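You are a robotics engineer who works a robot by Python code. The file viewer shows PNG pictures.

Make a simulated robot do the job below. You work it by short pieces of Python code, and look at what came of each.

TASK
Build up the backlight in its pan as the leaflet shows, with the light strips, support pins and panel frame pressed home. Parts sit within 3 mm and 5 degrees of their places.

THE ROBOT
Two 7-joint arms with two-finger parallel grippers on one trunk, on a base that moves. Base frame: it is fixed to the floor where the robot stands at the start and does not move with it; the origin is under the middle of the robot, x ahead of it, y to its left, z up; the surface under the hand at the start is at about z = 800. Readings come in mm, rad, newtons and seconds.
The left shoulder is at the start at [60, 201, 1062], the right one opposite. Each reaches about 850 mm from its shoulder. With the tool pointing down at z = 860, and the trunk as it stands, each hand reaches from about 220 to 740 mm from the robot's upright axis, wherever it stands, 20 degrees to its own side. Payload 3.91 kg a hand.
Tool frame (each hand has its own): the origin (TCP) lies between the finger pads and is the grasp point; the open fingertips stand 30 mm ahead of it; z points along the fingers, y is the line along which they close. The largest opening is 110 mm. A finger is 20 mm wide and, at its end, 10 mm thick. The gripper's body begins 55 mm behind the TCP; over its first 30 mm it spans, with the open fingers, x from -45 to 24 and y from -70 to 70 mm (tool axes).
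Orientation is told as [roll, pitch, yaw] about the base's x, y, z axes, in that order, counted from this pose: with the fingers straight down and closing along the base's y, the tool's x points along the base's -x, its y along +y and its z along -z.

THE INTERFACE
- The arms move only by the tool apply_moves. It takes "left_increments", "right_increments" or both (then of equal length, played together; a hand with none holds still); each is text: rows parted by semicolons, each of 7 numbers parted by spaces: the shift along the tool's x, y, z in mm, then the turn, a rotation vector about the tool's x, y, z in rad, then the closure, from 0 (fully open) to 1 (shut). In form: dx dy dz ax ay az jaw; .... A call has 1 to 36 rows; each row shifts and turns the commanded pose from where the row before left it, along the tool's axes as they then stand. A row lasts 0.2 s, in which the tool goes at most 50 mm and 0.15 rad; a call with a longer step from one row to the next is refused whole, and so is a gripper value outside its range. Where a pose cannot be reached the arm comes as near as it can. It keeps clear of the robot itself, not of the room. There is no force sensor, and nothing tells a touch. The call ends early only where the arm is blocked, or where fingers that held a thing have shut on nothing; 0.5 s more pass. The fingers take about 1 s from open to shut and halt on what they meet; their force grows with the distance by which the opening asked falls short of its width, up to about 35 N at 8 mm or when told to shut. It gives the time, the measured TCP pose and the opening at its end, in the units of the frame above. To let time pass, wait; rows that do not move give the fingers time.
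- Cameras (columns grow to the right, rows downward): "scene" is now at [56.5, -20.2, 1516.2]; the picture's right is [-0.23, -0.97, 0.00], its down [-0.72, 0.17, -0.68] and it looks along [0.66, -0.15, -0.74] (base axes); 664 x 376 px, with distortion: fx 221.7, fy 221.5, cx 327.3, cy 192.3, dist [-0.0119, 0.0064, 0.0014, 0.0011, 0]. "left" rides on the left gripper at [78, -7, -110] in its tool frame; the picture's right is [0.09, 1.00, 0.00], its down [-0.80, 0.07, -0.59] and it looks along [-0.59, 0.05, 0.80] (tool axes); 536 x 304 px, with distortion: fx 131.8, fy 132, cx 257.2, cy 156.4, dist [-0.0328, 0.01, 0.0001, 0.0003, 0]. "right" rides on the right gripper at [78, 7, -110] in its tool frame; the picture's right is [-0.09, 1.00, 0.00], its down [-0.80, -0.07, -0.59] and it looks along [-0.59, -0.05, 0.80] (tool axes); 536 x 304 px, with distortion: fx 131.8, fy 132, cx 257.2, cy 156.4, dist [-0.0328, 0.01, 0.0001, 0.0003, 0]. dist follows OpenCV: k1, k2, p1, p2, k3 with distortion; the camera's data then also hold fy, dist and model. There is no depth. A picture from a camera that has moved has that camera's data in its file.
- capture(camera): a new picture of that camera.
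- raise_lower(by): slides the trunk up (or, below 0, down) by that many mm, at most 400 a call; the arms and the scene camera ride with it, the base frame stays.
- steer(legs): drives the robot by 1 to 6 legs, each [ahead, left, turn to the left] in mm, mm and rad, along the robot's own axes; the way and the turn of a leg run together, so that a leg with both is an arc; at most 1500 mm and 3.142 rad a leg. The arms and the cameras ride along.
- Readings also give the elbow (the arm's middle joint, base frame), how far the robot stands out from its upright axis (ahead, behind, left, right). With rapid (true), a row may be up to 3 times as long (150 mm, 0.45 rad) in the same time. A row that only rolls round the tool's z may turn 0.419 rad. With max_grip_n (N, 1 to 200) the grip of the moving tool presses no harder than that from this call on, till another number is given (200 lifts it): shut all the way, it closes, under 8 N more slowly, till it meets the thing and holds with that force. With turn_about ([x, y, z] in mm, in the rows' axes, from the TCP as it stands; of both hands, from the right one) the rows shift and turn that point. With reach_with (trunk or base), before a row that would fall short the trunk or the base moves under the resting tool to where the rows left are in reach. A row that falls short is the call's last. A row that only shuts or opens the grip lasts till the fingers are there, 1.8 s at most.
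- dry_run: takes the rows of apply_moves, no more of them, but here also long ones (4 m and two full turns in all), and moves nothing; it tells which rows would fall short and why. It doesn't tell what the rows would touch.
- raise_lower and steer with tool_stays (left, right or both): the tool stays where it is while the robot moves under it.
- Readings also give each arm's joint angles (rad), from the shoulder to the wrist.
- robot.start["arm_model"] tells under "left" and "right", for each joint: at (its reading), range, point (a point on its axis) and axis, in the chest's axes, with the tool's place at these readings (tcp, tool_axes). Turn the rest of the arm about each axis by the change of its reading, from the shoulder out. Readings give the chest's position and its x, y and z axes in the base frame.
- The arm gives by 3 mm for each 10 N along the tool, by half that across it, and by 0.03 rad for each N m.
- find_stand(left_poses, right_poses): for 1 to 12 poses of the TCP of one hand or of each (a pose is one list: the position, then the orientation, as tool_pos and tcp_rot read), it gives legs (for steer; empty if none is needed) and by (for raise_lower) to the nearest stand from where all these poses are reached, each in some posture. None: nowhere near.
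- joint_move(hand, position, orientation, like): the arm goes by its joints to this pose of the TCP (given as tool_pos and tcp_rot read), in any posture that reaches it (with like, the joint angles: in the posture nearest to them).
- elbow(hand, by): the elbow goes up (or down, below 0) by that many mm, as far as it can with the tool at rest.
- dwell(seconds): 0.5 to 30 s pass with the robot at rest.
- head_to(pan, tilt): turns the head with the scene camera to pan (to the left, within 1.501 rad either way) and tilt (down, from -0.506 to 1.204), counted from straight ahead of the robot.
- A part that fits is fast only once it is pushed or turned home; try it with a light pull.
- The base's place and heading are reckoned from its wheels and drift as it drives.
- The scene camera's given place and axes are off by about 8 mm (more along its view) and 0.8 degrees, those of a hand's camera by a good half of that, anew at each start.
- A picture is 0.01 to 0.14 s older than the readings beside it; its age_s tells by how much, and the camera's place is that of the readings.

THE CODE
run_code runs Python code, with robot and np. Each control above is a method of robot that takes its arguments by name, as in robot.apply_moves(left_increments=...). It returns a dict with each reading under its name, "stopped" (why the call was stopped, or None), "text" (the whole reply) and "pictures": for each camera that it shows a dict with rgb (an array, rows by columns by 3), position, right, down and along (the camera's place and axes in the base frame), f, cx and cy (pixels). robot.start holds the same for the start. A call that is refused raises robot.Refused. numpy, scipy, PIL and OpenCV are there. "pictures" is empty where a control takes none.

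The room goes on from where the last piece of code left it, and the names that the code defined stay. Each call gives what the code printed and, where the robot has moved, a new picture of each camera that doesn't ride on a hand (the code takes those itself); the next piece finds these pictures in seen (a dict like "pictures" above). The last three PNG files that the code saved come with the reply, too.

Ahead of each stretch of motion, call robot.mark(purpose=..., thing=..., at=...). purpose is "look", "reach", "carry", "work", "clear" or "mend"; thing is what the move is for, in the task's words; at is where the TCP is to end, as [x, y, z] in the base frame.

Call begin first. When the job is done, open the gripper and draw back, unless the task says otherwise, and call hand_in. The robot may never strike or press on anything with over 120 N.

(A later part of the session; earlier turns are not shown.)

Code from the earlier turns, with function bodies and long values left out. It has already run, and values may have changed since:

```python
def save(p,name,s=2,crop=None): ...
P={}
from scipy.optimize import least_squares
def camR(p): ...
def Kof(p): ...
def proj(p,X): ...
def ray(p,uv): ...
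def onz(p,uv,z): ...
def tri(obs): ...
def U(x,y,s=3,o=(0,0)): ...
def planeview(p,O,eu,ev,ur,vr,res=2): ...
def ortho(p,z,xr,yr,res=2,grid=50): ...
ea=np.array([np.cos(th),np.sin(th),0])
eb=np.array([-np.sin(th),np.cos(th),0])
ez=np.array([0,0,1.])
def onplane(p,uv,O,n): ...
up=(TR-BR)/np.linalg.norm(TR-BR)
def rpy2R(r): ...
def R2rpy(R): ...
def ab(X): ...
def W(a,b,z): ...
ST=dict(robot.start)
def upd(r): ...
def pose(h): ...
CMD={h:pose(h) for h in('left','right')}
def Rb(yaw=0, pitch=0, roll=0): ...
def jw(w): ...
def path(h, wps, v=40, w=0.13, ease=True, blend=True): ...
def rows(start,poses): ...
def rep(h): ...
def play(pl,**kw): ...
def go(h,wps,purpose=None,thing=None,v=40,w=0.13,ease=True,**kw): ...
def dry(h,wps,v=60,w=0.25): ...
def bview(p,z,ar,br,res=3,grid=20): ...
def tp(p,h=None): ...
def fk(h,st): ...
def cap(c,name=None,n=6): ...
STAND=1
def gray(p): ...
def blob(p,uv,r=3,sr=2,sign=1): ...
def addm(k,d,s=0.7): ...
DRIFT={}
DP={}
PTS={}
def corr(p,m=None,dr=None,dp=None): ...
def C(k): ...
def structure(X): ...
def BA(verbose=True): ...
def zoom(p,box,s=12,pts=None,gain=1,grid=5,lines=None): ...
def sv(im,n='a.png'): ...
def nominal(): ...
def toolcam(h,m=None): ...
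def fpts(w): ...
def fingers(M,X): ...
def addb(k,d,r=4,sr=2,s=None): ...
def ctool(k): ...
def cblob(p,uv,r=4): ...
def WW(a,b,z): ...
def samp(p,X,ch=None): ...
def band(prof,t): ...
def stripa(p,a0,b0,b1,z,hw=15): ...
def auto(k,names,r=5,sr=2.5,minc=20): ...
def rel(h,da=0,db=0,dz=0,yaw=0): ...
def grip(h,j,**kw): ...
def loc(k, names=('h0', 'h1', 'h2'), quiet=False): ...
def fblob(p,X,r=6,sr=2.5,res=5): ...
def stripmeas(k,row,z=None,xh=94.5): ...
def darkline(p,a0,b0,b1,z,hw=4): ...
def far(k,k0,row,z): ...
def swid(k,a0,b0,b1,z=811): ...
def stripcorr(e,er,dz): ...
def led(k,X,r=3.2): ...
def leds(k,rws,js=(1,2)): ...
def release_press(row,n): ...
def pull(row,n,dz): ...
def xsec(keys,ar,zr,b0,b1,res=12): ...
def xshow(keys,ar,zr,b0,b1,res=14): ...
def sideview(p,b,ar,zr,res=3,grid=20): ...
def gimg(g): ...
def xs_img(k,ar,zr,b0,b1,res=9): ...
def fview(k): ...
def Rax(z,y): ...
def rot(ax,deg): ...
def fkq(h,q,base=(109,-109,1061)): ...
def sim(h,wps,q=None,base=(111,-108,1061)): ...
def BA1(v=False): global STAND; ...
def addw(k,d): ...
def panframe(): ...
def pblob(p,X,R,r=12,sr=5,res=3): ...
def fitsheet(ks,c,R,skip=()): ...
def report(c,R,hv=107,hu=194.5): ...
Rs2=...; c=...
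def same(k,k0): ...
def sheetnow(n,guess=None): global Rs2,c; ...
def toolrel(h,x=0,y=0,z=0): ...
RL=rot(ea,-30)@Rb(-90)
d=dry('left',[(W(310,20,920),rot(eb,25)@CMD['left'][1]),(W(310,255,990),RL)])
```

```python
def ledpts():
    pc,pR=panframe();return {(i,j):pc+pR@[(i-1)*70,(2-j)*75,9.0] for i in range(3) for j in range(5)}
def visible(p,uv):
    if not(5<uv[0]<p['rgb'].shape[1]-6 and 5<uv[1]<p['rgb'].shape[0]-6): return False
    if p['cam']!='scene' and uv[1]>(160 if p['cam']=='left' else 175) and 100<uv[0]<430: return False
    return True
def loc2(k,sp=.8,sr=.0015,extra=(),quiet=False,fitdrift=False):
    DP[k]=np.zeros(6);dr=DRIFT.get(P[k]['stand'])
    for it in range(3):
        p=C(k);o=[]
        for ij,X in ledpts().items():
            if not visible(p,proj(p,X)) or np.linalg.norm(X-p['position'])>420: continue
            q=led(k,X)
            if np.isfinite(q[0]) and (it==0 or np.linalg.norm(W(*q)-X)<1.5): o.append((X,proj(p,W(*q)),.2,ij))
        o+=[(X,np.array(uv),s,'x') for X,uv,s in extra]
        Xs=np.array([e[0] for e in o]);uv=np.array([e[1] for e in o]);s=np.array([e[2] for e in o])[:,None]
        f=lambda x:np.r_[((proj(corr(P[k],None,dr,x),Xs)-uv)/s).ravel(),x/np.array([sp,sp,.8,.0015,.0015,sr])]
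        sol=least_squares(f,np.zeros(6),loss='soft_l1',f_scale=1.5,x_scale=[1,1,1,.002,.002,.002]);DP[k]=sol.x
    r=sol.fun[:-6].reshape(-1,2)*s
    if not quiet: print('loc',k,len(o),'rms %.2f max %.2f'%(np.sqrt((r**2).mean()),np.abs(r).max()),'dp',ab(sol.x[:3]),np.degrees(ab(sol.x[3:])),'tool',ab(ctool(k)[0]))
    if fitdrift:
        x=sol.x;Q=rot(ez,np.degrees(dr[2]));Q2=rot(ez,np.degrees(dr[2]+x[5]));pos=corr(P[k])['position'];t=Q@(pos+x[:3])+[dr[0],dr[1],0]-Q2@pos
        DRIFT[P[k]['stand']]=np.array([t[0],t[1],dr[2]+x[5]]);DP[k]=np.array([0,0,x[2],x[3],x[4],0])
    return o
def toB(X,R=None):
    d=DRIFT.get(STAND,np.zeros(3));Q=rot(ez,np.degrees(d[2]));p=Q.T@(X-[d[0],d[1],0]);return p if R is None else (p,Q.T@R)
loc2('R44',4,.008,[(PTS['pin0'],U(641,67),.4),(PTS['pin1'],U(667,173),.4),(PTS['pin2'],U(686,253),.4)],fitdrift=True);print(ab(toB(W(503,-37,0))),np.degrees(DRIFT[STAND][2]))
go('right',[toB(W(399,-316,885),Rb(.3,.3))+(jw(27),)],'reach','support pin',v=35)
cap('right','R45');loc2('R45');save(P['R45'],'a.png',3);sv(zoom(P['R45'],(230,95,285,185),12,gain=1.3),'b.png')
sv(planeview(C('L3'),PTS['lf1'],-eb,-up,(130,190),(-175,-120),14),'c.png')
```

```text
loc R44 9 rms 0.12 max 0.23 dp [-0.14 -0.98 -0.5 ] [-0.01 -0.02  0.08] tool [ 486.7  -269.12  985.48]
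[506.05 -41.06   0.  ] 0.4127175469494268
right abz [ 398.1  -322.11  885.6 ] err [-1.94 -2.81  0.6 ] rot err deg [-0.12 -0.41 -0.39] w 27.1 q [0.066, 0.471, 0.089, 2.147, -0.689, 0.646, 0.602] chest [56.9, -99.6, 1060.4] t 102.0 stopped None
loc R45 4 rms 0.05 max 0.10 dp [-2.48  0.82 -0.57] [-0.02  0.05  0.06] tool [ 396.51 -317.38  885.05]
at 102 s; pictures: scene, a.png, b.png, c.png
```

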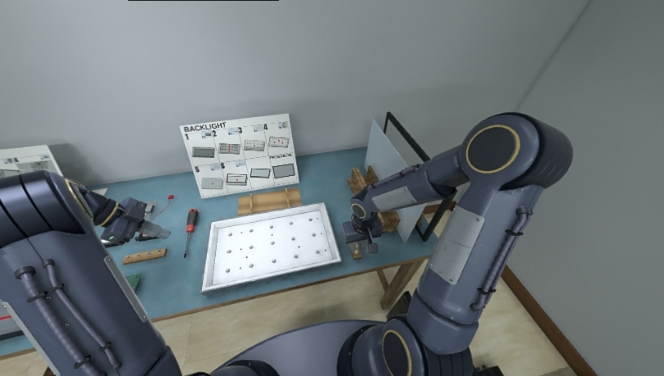

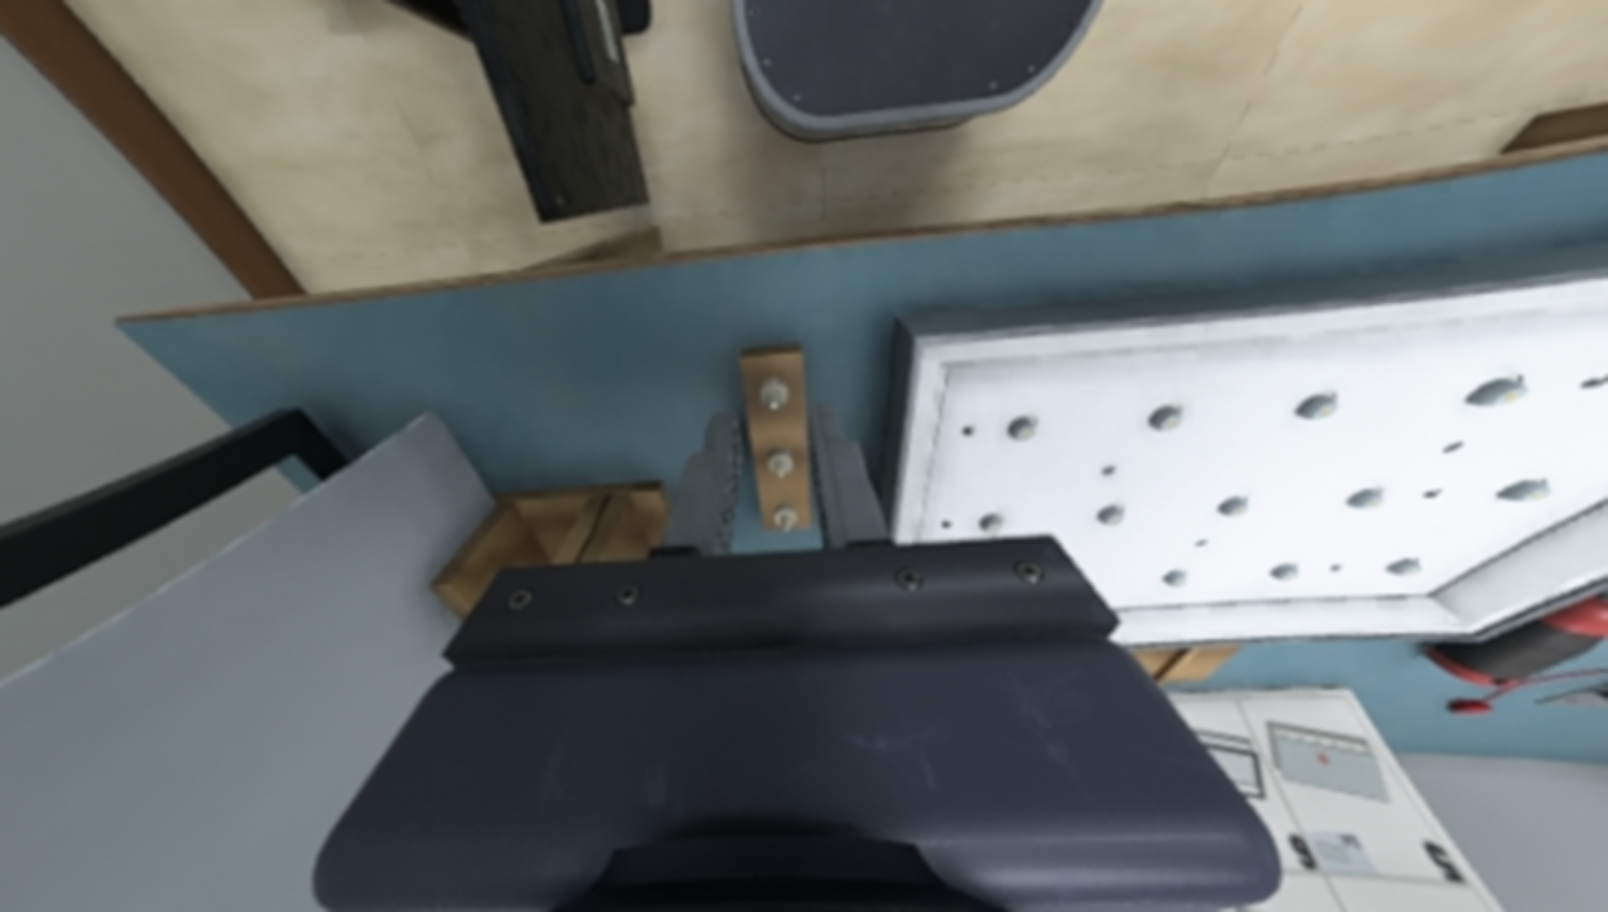

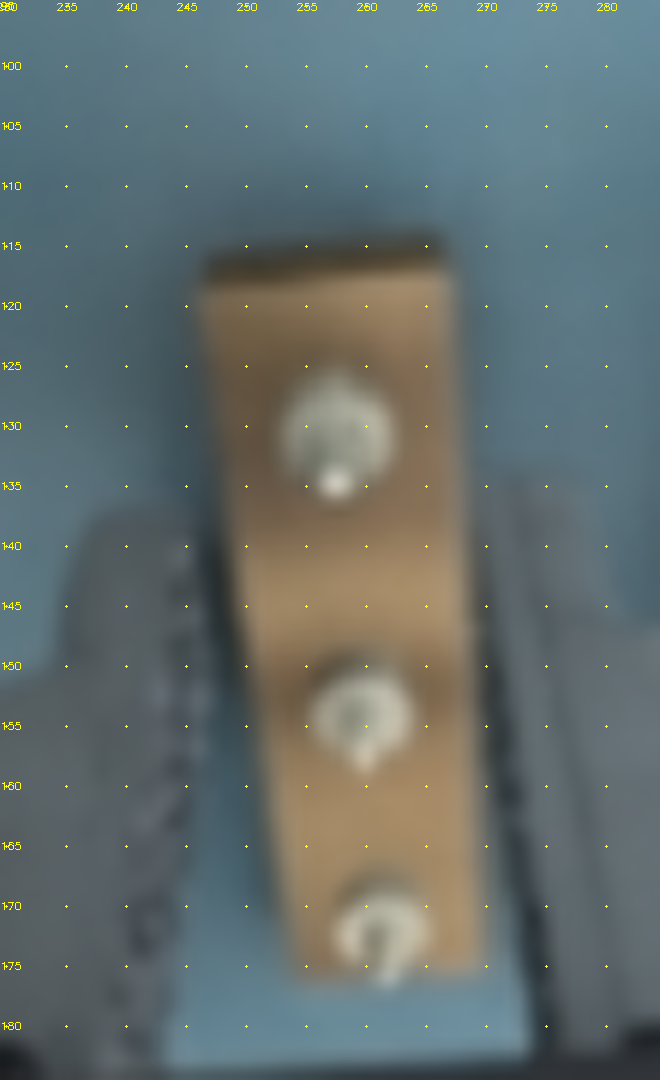

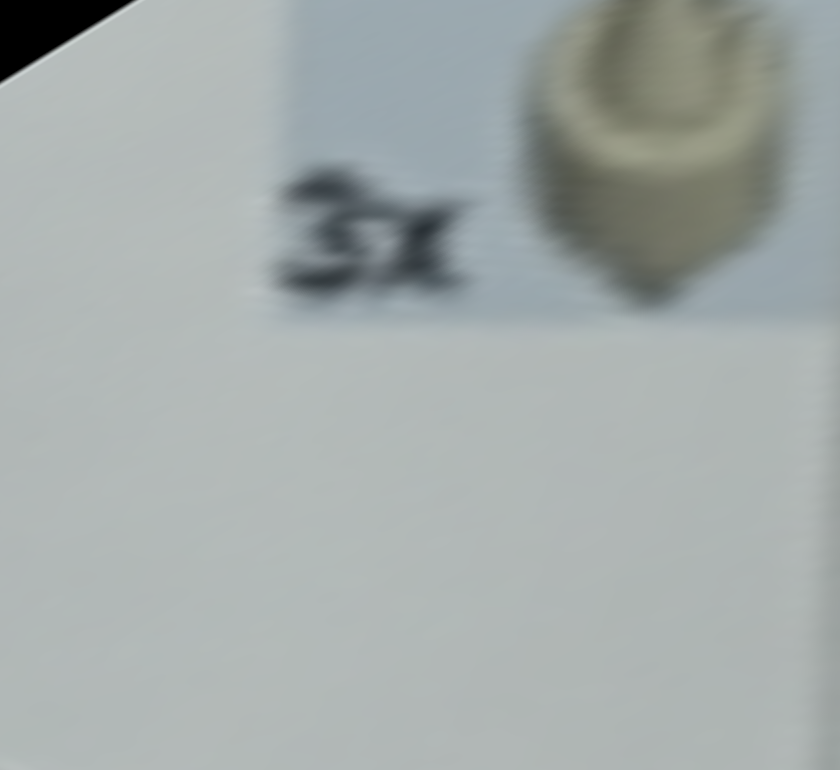

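```python
for a,b in [((246.3,118.4),U(597,13)),((267,116.8),U(665,3)),((254,176.5),U(671,279)),((270,175.5),U(717,274))]:
    X,e=tri([(C('R45'),np.array(a)),(C('R44'),b)]);print(ab(X),e)
print(ab(onz(C('R45'),(256.5,114.7),800)))
for a,b in [((257.5,134.7),U(636,76)),((260,157.5),U(663,182)),((261.7,175.2),U(682,263))]:
    X,e=tri([(C('R45'),np.array(a)),(C('R44'),b)]);print('tip',ab(X),e)
def pinlines(p,X,R=np.eye(3),r=7,h=6,tip=18,stem=0):
    t=np.linspace(0,2*np.pi,40);circ=np.c_[np.cos(t),np.sin(t),0*t]
    L=[proj(p,X+(circ*r+[0,0,z])@R.T) for z in(0,h)]+[proj(p,X+(circ*1+[0,0,tip])@R.T)]
    if stem: L.append(proj(p,X+(circ*1+[0,0,-stem])@R.T))
    return L
PIN=[W(397.7,-317.5,812),W(437.7,-317.5,812),W(477.8,-317.4,812)]
sv(np.hstack([zoom(P['R45'],(240,110,280,185),14,gain=1.3,lines=sum([pinlines(C('R45'),X) for X in PIN],[])),zoom(P['R44'],(198,10,238,85),14,gain=1.3,lines=sum([pinlines(C('R44'),X) for X in PIN],[])),zoom(P['L37'],(90,0,130,75),14,gain=1.3,lines=sum([pinlines(C('L37'),X) for X in PIN],[]))]),'a.png')
```

```text
[ 380.79 -332.09  813.23] [array([-0.,  0.]), array([ 0., -0.])]
[ 380.83 -302.58  813.41] [array([ 0.1, -0.1]), array([-0.1,  0.2])]
[ 495.84 -332.96  813.56] [array([-0.,  0.]), array([ 0., -0.])]
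[ 495.34 -302.37  814.18] [array([-0.1,  0.1]), array([ 0.1, -0.1])]
[ 381.27 -317.69  800.  ]
tip [ 399.4  -318.11  829.85] [array([-0.2,  0.2]), array([ 0.2, -0.2])]
tip [ 438.59 -317.73  830.72] [array([-0.3,  0.2]), array([ 0.3, -0.2])]
tip [ 479.86 -318.46  828.37] [array([-0.6,  0.4]), array([ 0.6, -0.4])]
at 102 s; pictures: a.png
```

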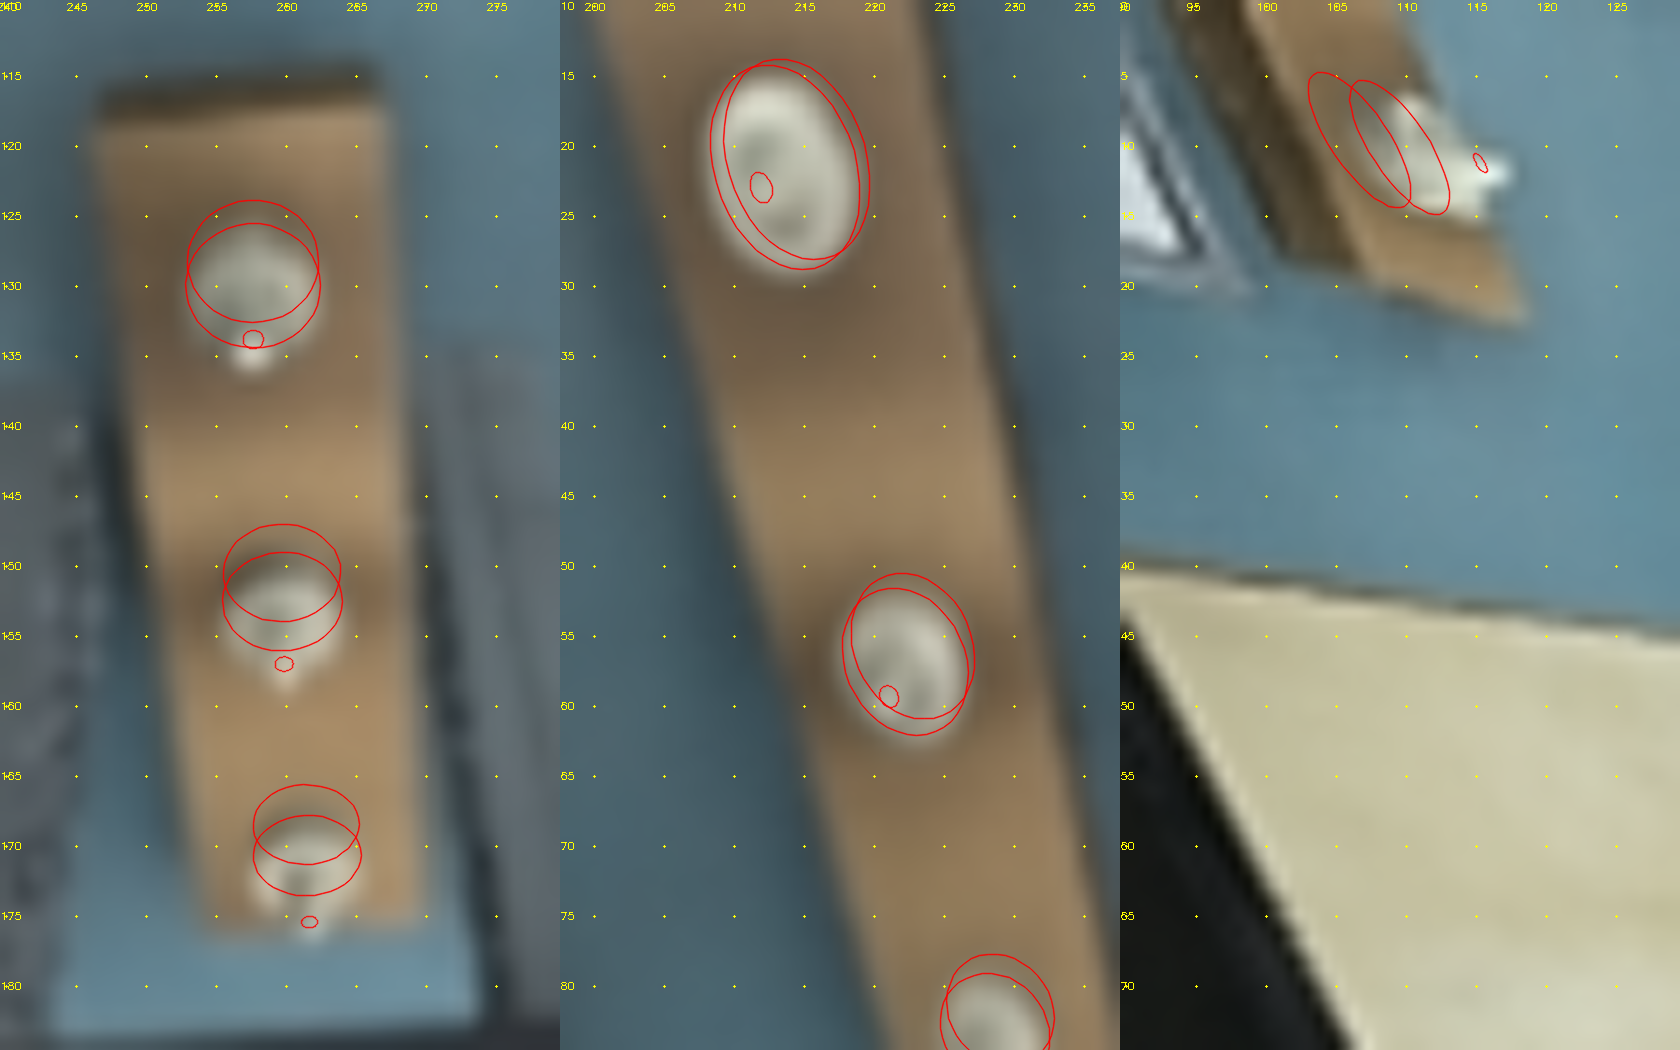

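```python
PIN=[W(398.3,-317.5,814),W(438.3,-317.5,814),W(478.3,-317.5,814)]
def led(k,X,r=3.2):
    p=C(k);c=ab(X);res=5;n=int((r+5)*res);t=np.arange(-n,n+1)/res
    uv=proj(p,X)
    if not(3<uv[0]<532 and 3<uv[1]<300): return np.full(3,np.nan)
    if p['cam']=='right': r=4.2
    g=samp(p,WW(c[0]+t[:,None],c[1]+t[None,:],c[2]),[-.5,-.5,1])
    q,cc=blob({'f32':g[...,None]},(n,n),int(r*res),int(3*res))
    if q is None or cc<6: return np.full(3,np.nan)
    return np.array([c[0]+(q[1]-n)/res,c[1]+(q[0]-n)/res,c[2]])
loc2('R45',1.5)
t=ab(ctool('R45')[0])
go('right',[rel('right',398.3-t[0],-317.5-t[1],845.8-t[2])+(jw(24),)],'reach','support pin',v=15)
cap('right','R46');loc2('R46',1.5)
sv(zoom(P['R46'],(230,115,285,185),14,gain=1.5,lines=sum([pinlines(C('R46'),X,h=6.5) for X in PIN[:2]],[])),'a.png')
```

```text
loc R45 6 rms 0.09 max 0.16 dp [-2.67  0.87 -0.59] [-0.02  0.05  0.04] tool [ 396.3  -317.38  885.04]
right abz [ 400.58 -321.33  846.3 ] err [-1.45 -1.9   0.54] rot err deg [-0.23 -0.3  -0.39] w 23.7 q [0.049, 0.59, 0.016, 2.143, -0.78, 0.525, 0.674] chest [56.9, -99.6, 1060.4] t 103.3 stopped None
loc R46 5 rms 0.07 max 0.16 dp [-2.   -0.17 -0.95] [-0.04  0.02  0.09] tool [ 398.25 -317.9   845.49]
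at 103 s; pictures: scene, a.png
```

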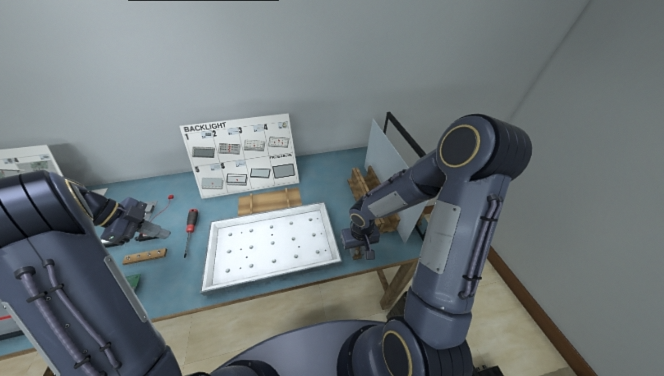

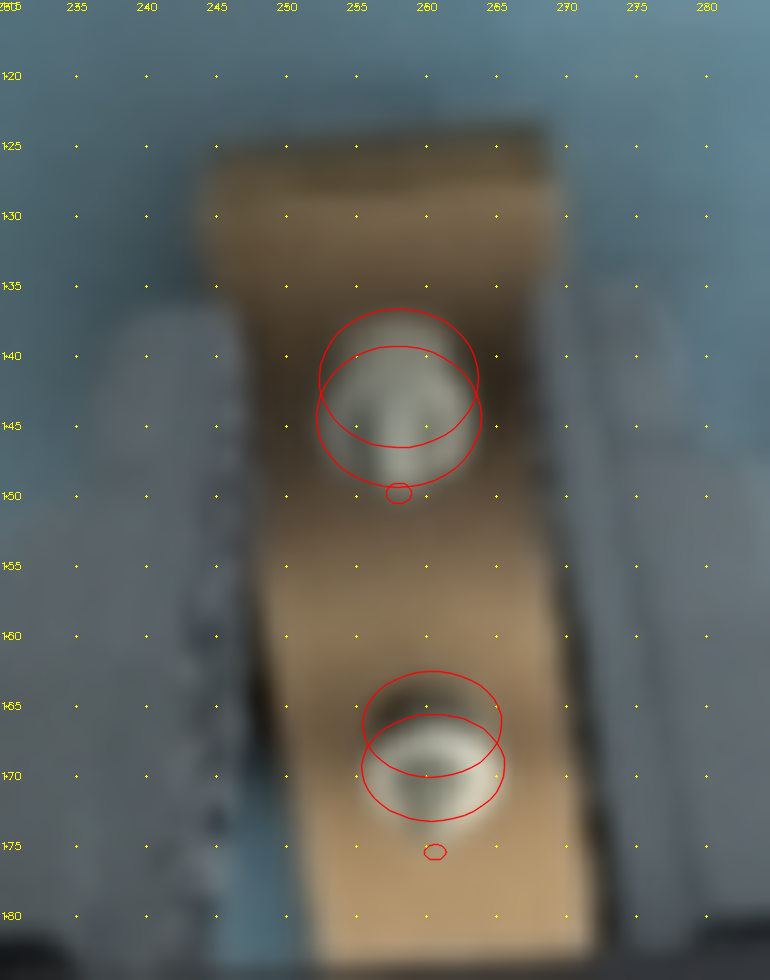

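```python
loc2('R46',3,fitdrift=True,quiet=True)
grip('right',1)
cap('right','R47');loc2('R47')
t,R=ctool('R47');PT=R.T@(PIN[0]-t);print('pin in tool',PT)
RD=Rb(.7,.3)
def carry(hn,z=858):
    X=PTS[hn];a_,b_=ab(X)[:2];t=ab(CMD['right'][0])
    go('right',[rel('right',0,0,15)+(None,15),(rel('right',5,15,42)[0],None),toB(W(a_-3,b_-15,886),RD),toB(W(a_+1.5,b_+1,872),RD),toB(W(a_+1.5,b_+1,z),RD)+(None,15)],'carry','support pin')
if 10<ST['right_width']<16:
    carry('h0')
    cap('right','R48');loc2('R48');cap('left','L48');t,R=ctool('R48')
    print(ab(t+R@PT-PTS['h0']))
    save(P['R48'],'a.png',3);sv(zoom(P['R48'],(230,115,285,165),18,gain=1.2,lines=pinlines(C('R48'),t+R@PT,h=6.5,stem=8),pts=[proj(C('R48'),PTS['h0'])]),'b.png');save(P['L48'],'c.png',3)
```

```text
right abz [ 401.04 -321.55  846.3 ] err [-1.   -2.13  0.54] rot err deg [-0.23 -0.3  -0.39] w 10.8 q [0.051, 0.592, 0.016, 2.142, -0.778, 0.529, 0.672] chest [56.9, -99.6, 1060.4] t 104.1 stopped None
loc R47 5 rms 0.10 max 0.16 dp [ 0.57  0.17 -0.94] [-0.01 -0.03 -0.03] tool [ 398.95 -318.14  845.49]
pin in tool [ 0.63  0.79 31.49]
right abz [477.87  46.3  859.6 ] err [ 2.92 -3.59  1.6 ] rot err deg [-0.23 -0.3  -0.72] w 10.7 q [-0.592, 1.216, 0.216, 1.241, -0.567, 1.011, 1.082] chest [56.5, -97.8, 1060.2] t 107.1 stopped None
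loc R48 9 rms 0.10 max 0.18 dp [ 1.4   0.63 -2.21] [ 0.05 -0.03 -0.06] tool [473.69  50.41 857.54]
[ 5.93 -1.6  17.36]
at 107 s; pictures: scene, a.png, b.png, c.png
```

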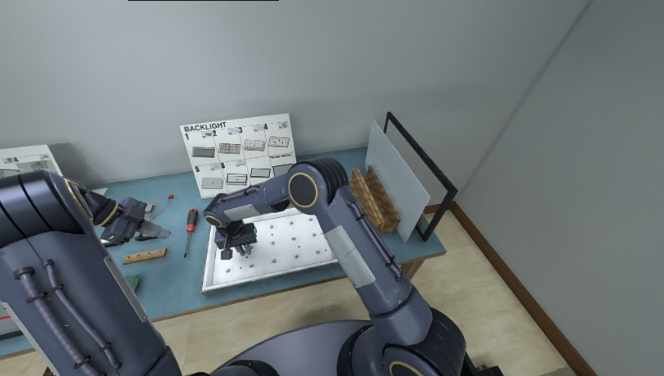

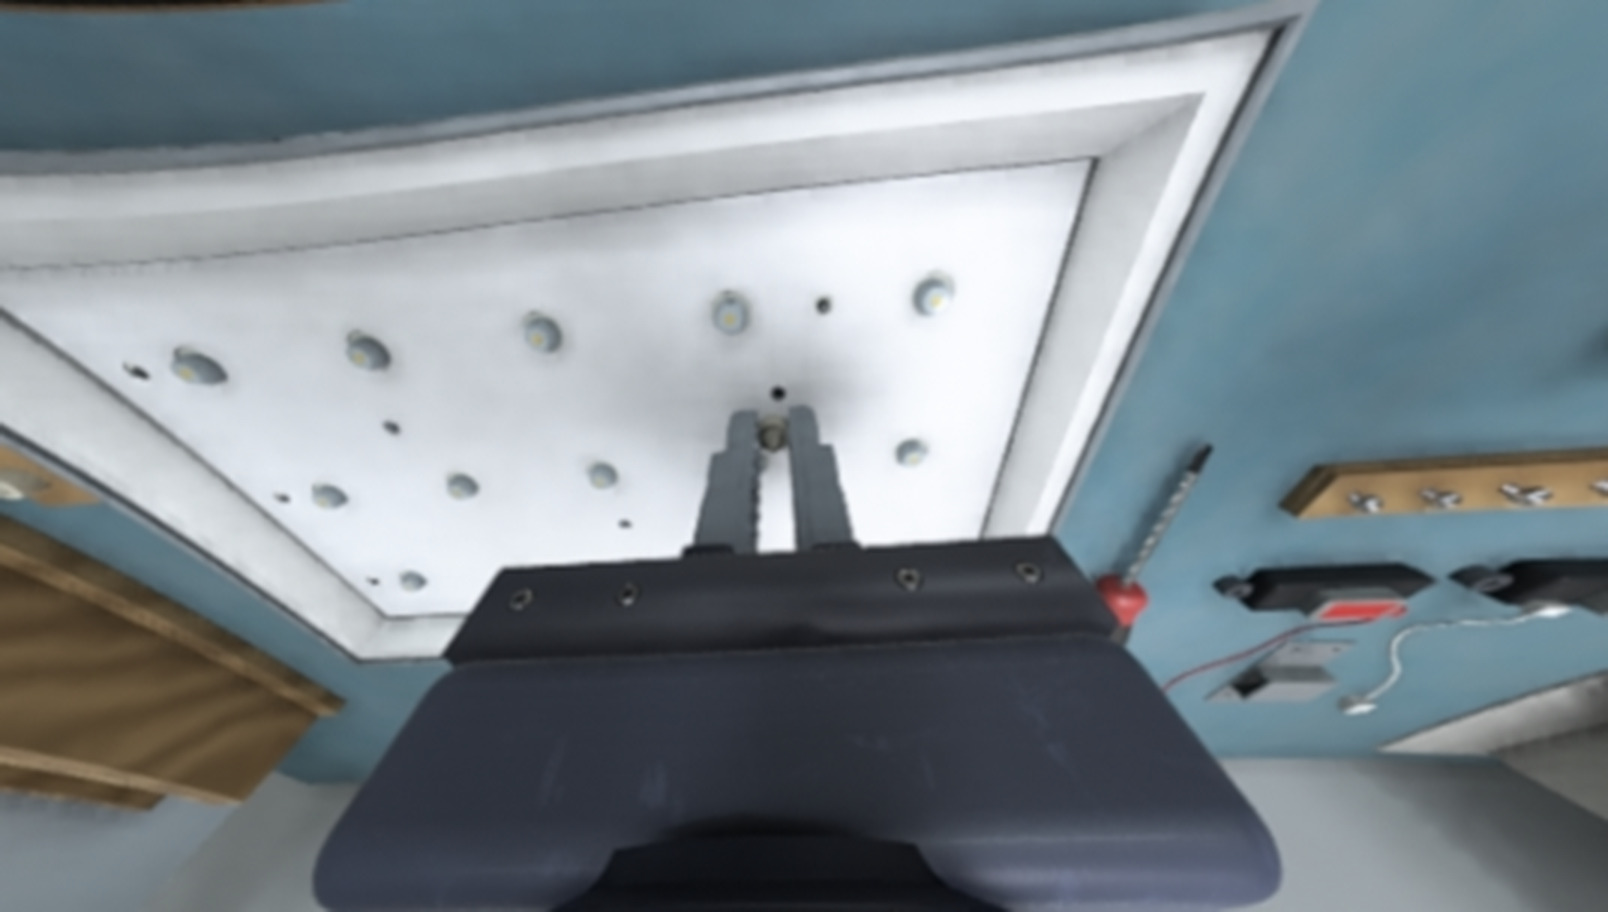

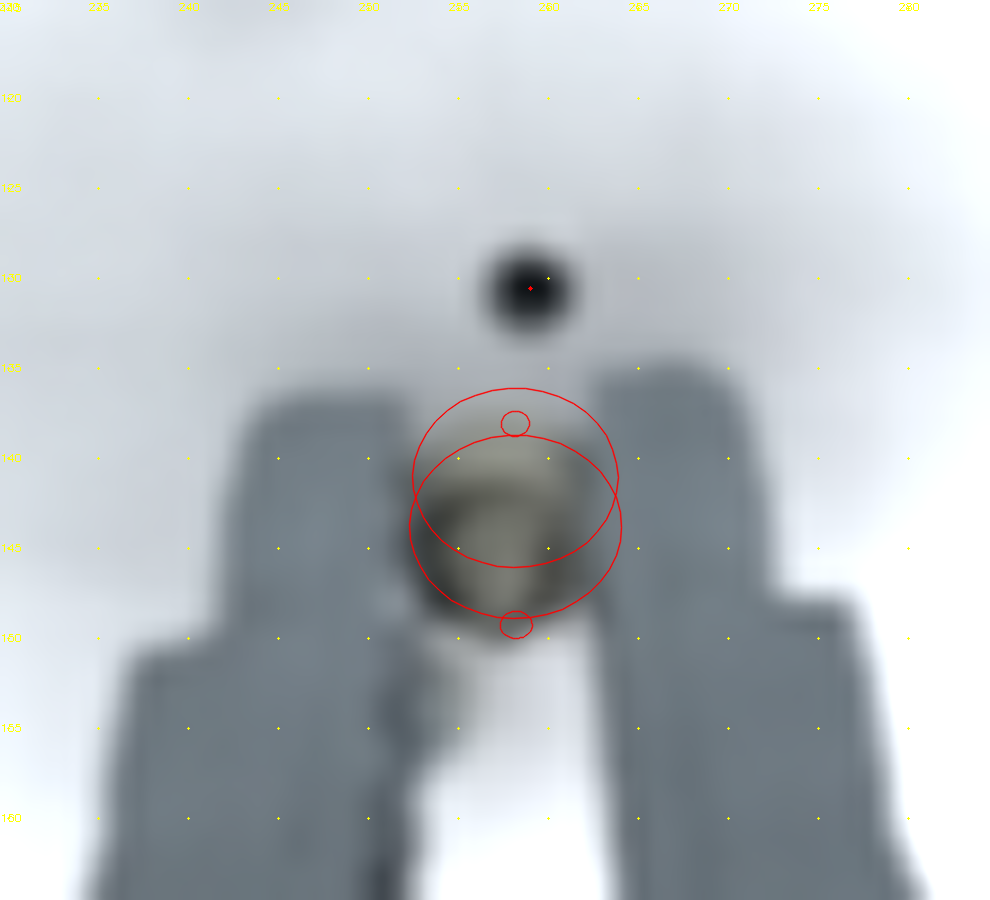

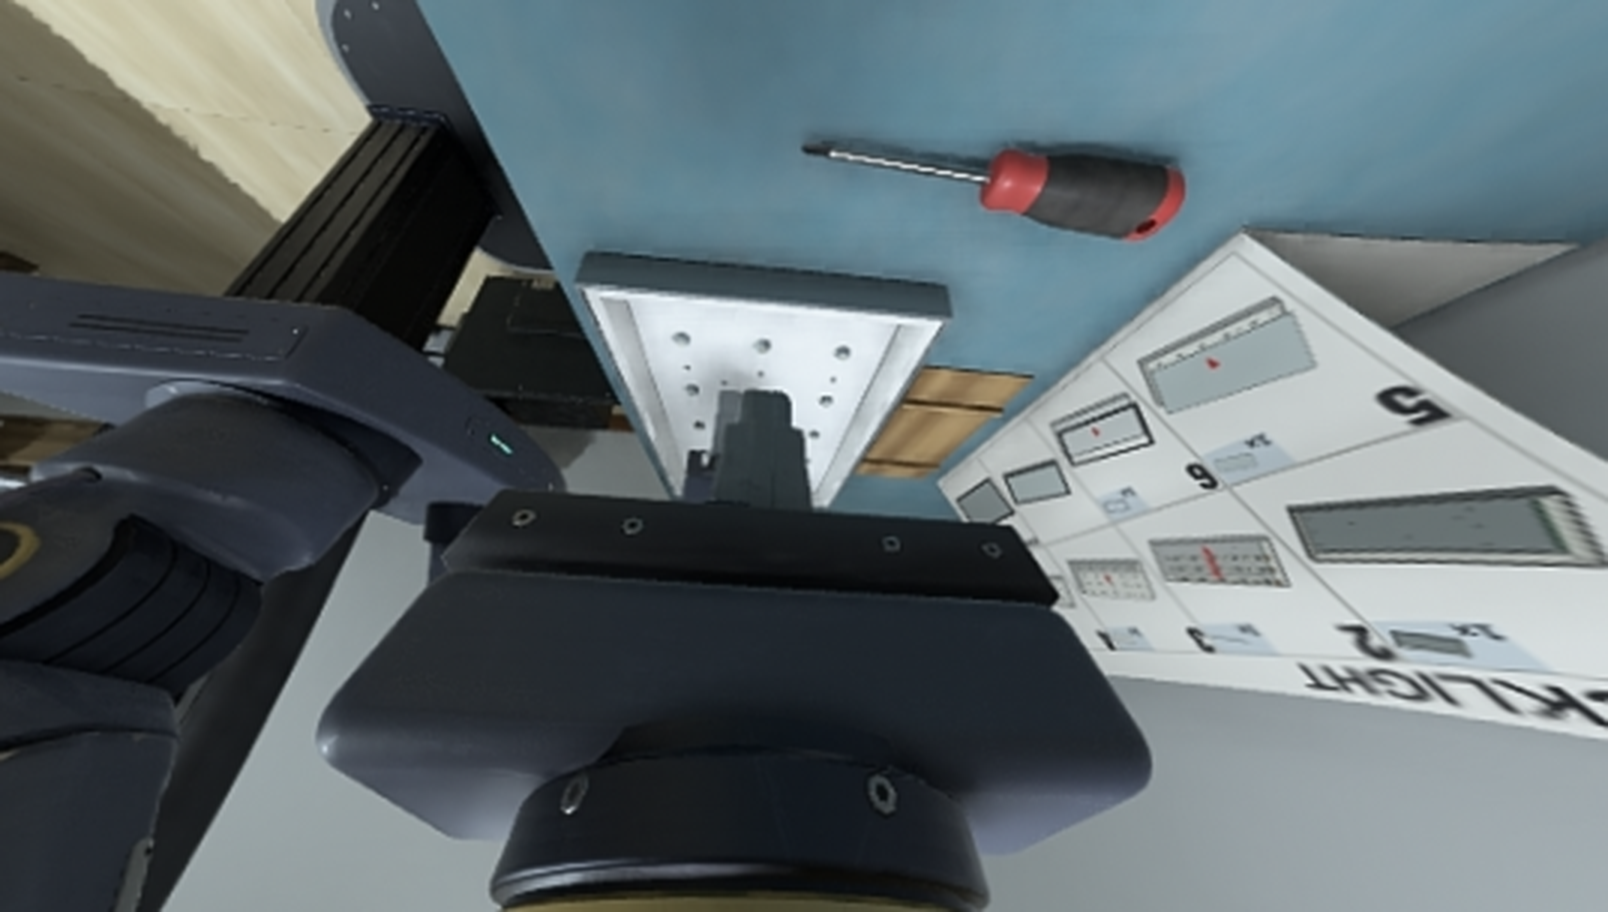

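```python
PT=np.array([0,0,31.5]);N=[48]
def pinerr(hn,show=False):
    N[0]+=1;k='R%d'%N[0];cap('right',k);loc2(k,1.2);t,R=ctool(k);e=ab(t+R@PT-PTS[hn]);print('pin-hole',e)
    if show: sv(zoom(P[k],(230,115,285,165),14,gain=1.3,lines=pinlines(C(k),t+R@PT,h=6.5,stem=8),pts=[proj(C(k),PTS[hn])]),'b.png')
    return e
go('right',[rel('right',-6.2,2.3,-4.5)],'carry','support pin',v=5,ease=False)
e=pinerr('h0',True)
```

```text
right abz [472.26  48.94 852.3 ] err [ 3.51 -3.25 -1.2 ] rot err deg [-0.23 -0.3  -0.72] w 10.7 q [-0.602, 1.223, 0.211, 1.258, -0.569, 0.991, 1.1] chest [56.5, -97.7, 1060.2] t 107.9 stopped None
loc R49 9 rms 0.07 max 0.17 dp [ 0.77 -0.58 -1.33] [ 0.02  0.02 -0.04] tool [466.7   53.32 851.81]
pin-hole [-0.44  0.54 11.62]
at 108 s; pictures: scene, b.png
```

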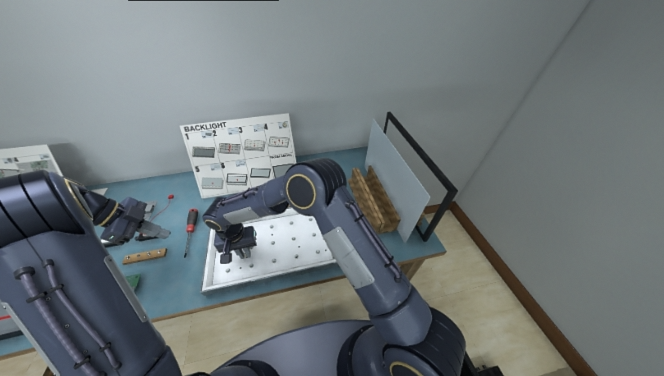

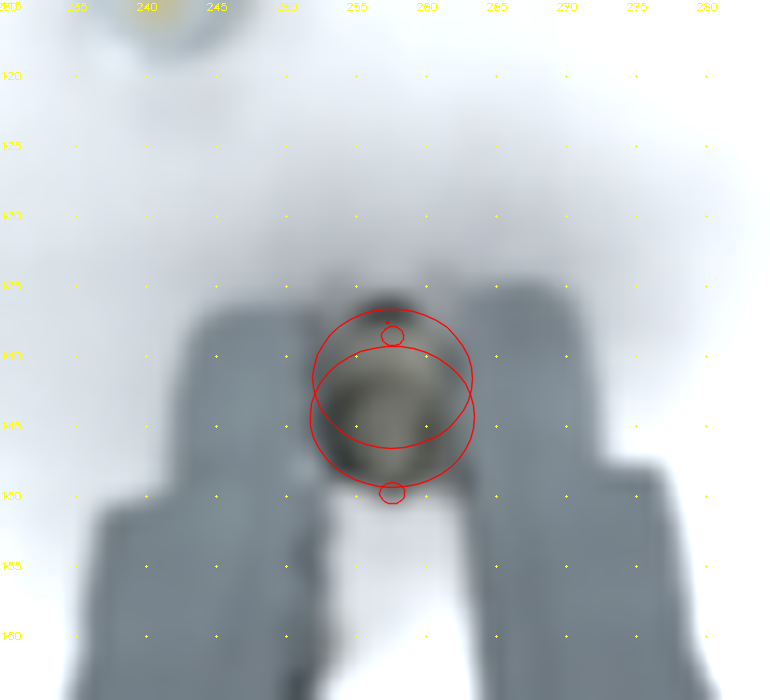

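```python
go('right',[rel('right',.3,-.4,-5)],'carry','support pin',v=2.5,ease=False)
e=pinerr('h0',True)
if np.abs(e[:2]).max()<1.0:
    go('right',[rel('right',0,0,-(e[2]-2.8)-1)],'work','support pin',v=2.5,ease=False)
    e=pinerr('h0',True)
```

```text
right abz [471.47  51.01 849.6 ] err [ 2.42 -0.77  1.1 ] rot err deg [-0.34 -0.3  -0.77] w 10.7 q [-0.602, 1.229, 0.209, 1.258, -0.571, 0.984, 1.101] chest [56.5, -97.9, 1060.3] t 108.7 stopped None
loc R50 9 rms 0.08 max 0.17 dp [ 1.21 -0.13 -1.56] [ 0.03  0.02 -0.07] tool [466.71  52.87 848.91]
pin-hole [-0.34  0.07  8.72]
right abz [471.54  49.75 844.  ] err [ 2.49 -2.04  2.42] rot err deg [-0.34 -0.3  -0.77] w 10.7 q [-0.602, 1.243, 0.204, 1.253, -0.572, 0.979, 1.101] chest [56.3, -98.2, 1060.2] t 109.5 stopped None
loc R51 8 rms 0.09 max 0.15 dp [ 0.57  0.47 -1.2 ] [-0.02  0.01 -0.07] tool [466.75  52.99 842.54]
pin-hole [-0.36  0.1   2.35]
at 110 s; pictures: scene, b.png
```

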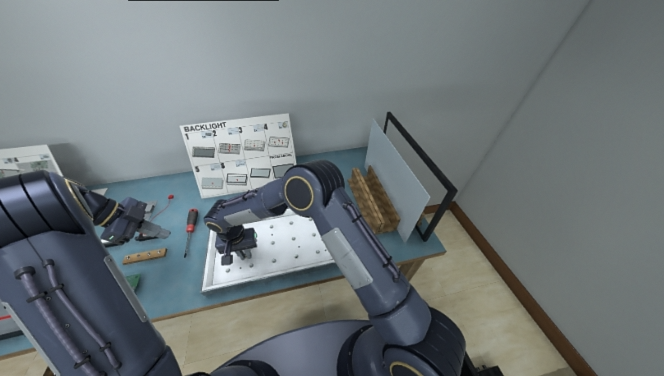

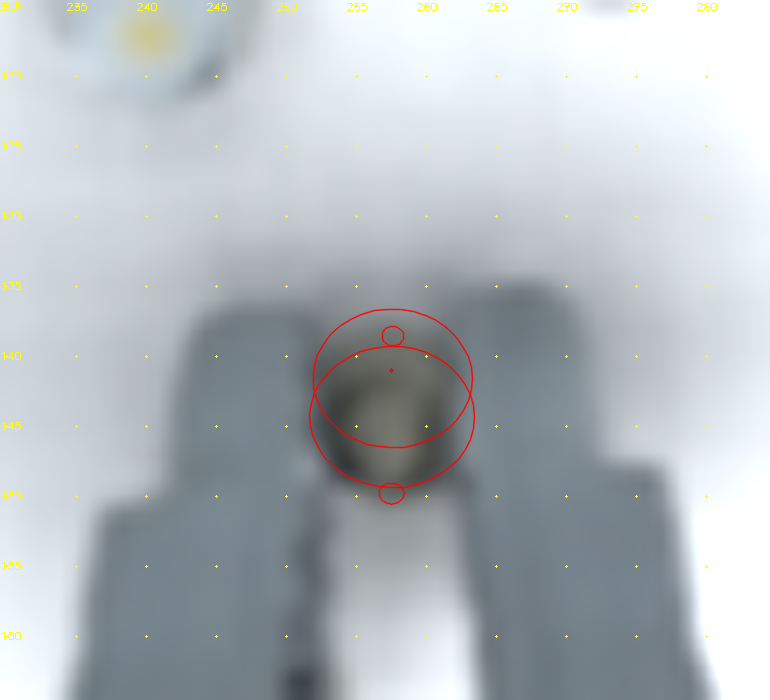

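```python
def fkz(h): return ab(fk(h,ST)[0]-CMD[h][0])
print('fk',fkz('right'),[ab(fk('right',P[k]['st'])[0]-P[k]['cmd']['right'][0]) for k in('R48','R49','R50')])
def presspull(hn,dn=8,up_=3):
    robot.mark(purpose='work',thing='support pin',at=[float(x) for x in CMD['right'][0]])
    ps=path('right',[rel('right',0,0,-dn)],v=4,ease=False);play({'right':ps+[ps[-1]]});e1=pinerr(hn);print('fk',fkz('right'))
    go('right',[rel('right',0,0,dn+up_)],v=6,ease=False);e2=pinerr(hn);print('fk',fkz('right'))
    sv(np.hstack([zoom(P['R%d'%i],(240,125,275,160),14,gain=1.4) for i in range(N[0]-3,N[0]+1)]),'b.png')
presspull('h0',8,3.5)
```

```text
fk [ 1.3  -2.84  2.19] [array([ 2.68, -3.12,  2.06]), array([ 2.01, -2.95, -0.07]), array([ 1.6 , -2.41,  1.82])]
right abz [471.54  49.75 844.  ] err [ 2.49 -2.04 10.42] rot err deg [-0.35 -0.41 -0.77] w 10.7 q [-0.602, 1.246, 0.204, 1.248, -0.572, 0.979, 1.1] chest [55.1, -100.2, 1061.8] t 110.2 stopped None
loc R52 8 rms 0.10 max 0.18 dp [ 0.53  0.47 -1.24] [-0.01  0.02 -0.08] tool [466.7   53.   842.47]
pin-hole [-0.37  0.15  2.28]
fk [ 0.81 -3.48 11.95]
right abz [471.69  49.92 844.1 ] err [ 2.64 -1.87 -0.98] rot err deg [-0.69 -0.07 -0.71] w 10.7 q [-0.606, 1.243, 0.202, 1.25, -0.569, 0.986, 1.1] chest [55.2, -98.2, 1060.5] t 110.9 stopped None
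loc R53 8 rms 0.10 max 0.19 dp [ 1.27  0.98 -1.23] [-0.06  0.02 -0.05] tool [466.8   53.14 842.61]
pin-hole [-0.4   0.14  2.42]
fk [-0.44 -2.29 -0.24]
at 111 s; pictures: scene, b.png
```

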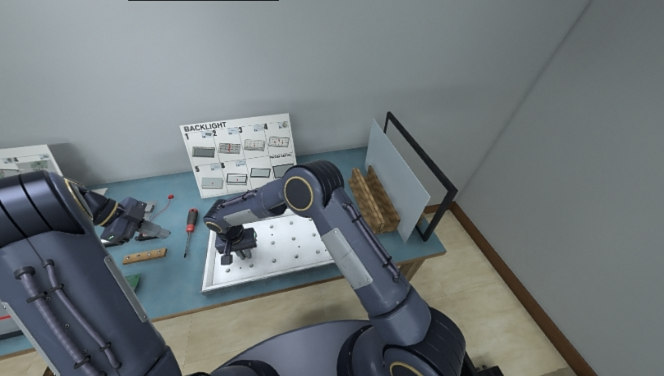

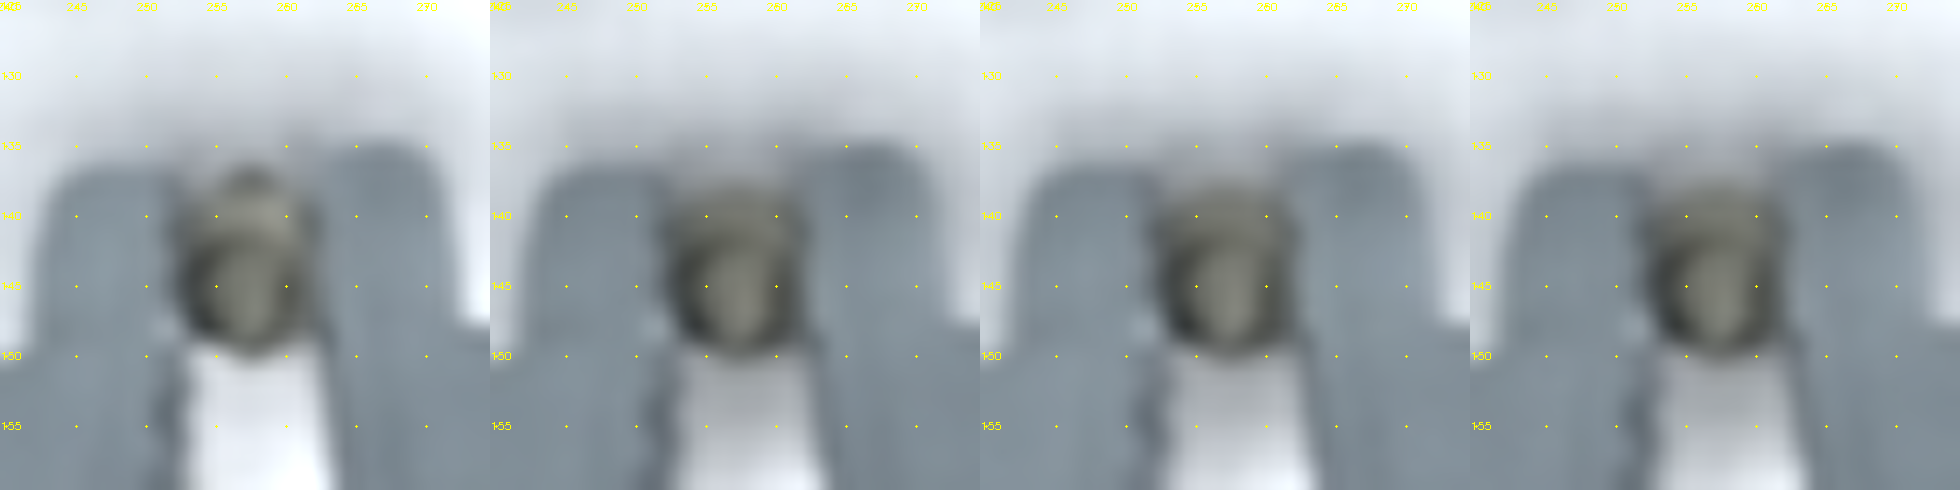

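```python
robot.mark(purpose='clear',thing='support pin',at=[float(x) for x in CMD['right'][0]])
grip('right',jw(24))
e=pinerr('h0');k='R%d'%N[0]
sv(zoom(P[k],(240,125,275,160),18,gain=1.3,lines=pinlines(C(k),PTS['h0']+2.6*ez,h=6.5)),'b.png')
```

```text
right abz [471.96  51.3  845.1 ] err [ 2.91 -0.49  0.02] rot err deg [-0.17 -0.19 -0.6 ] w 24.1 q [-0.606, 1.241, 0.204, 1.25, -0.567, 0.979, 1.1] chest [55.1, -97.9, 1060.9] t 111.9 stopped None
loc R54 10 rms 0.08 max 0.18 dp [-0.28 -0.05 -0.55] [-0.01  0.   -0.09] tool [466.89  55.14 844.04]
pin-hole [-0.31  2.38  3.85]
at 112 s; pictures: scene, b.png
```

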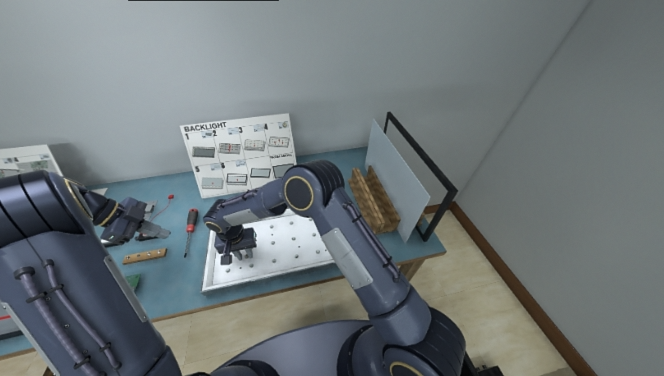

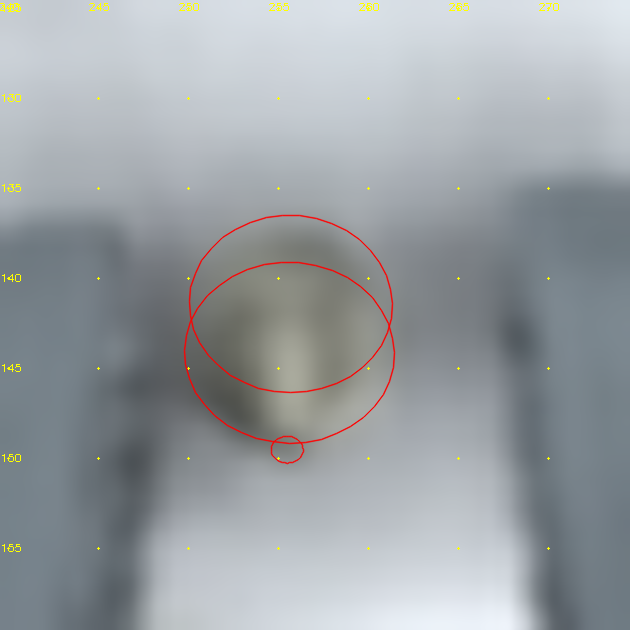

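```python
def topin(i):
    tgt=W(402+40*i,-319.2-.3*i,845.8)
    go('right',[rel('right',0,0,24)+(None,24),(rel('right',0,-25,42)[0],None),(tgt+W(0,20,42),Rb(.3,.3)),(tgt+W(0,0,26),None),(tgt,None,None,15)],'reach','support pin')
    N[0]+=1;k='R%d'%N[0];cap('right',k);loc2(k,1.5);t,R=ctool(k);print('pin in tool',R.T@(PIN[i]-t))
    sv(zoom(P[k],(230,115,285,185),10,gain=1.5,lines=pinlines(C(k),PIN[i],h=6.5)),'a.png');return ab(PIN[i]-t-R@PT)
e=topin(1);print(e)
k='R%d'%N[0];uv=proj(C(k),PTS['h0']).astype(int);sv(zoom(P[k],(uv[0]-20,uv[1]-15,min(536,uv[0]+45),uv[1]+15),14,lines=pinlines(C(k),PTS['h0']+2.6*ez,h=6.5)),'b.png')
```

```text
right abz [ 440.37 -322.77  846.3 ] err [-1.63 -3.27  0.5 ] rot err deg [-0.17 -0.19 -0.69] w 24.1 q [0.087, 0.649, 0.065, 1.998, -0.728, 0.611, 0.6] chest [55.5, -99.0, 1060.8] t 115.1 stopped None
loc R55 6 rms 0.07 max 0.17 dp [-0.42  0.61 -1.56] [-0.05 -0.02  0.06] tool [ 438.41 -318.23  844.79]
pin in tool [ 0.1   0.81 30.78]
[-0.1   0.81  0.71]
Traceback (most recent call last):
  File "code62", line 8, in <module>
    k='R%d'%N[0];uv=proj(C(k),PTS['h0']).astype(int);sv(zoom(P[k],(uv[0]-20,uv[1]-15,min(536,uv[0]+45),uv[1]+15),14,lines=pinlines(C(k),PTS['h0']+2.6*ez,h=6.5)),'b.png')
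                                                        ~~~~^^^^^^^^^^^^^^^^^^^^^^^^^^^^^^^^^^^^^^^^^^^^^^^^^^^^^^^^^^^^^^^^^^^^^^^^^^^^^^^^^^^^^^^^^^^^^^^^^^^^
  File "code11", line 4, in zoom
    im=np.clip(cv2.resize(im,None,fx=s,fy=s,interpolation=cv2.INTER_CUBIC)*gain,0,255).astype(np.uint8)
               ~~~~~~~~~~^^^^^^^^^^^^^^^^^^^^^^^^^^^^^^^^^^^^^^^^^^^^^^^^^
cv2.error: OpenCV(4.12.0) /io/opencv/modules/imgproc/src/resize.cpp:4208: error: (-215:Assertion failed) !ssize.empty() in function 'resize'
at 115 s; pictures: scene, a.png
```

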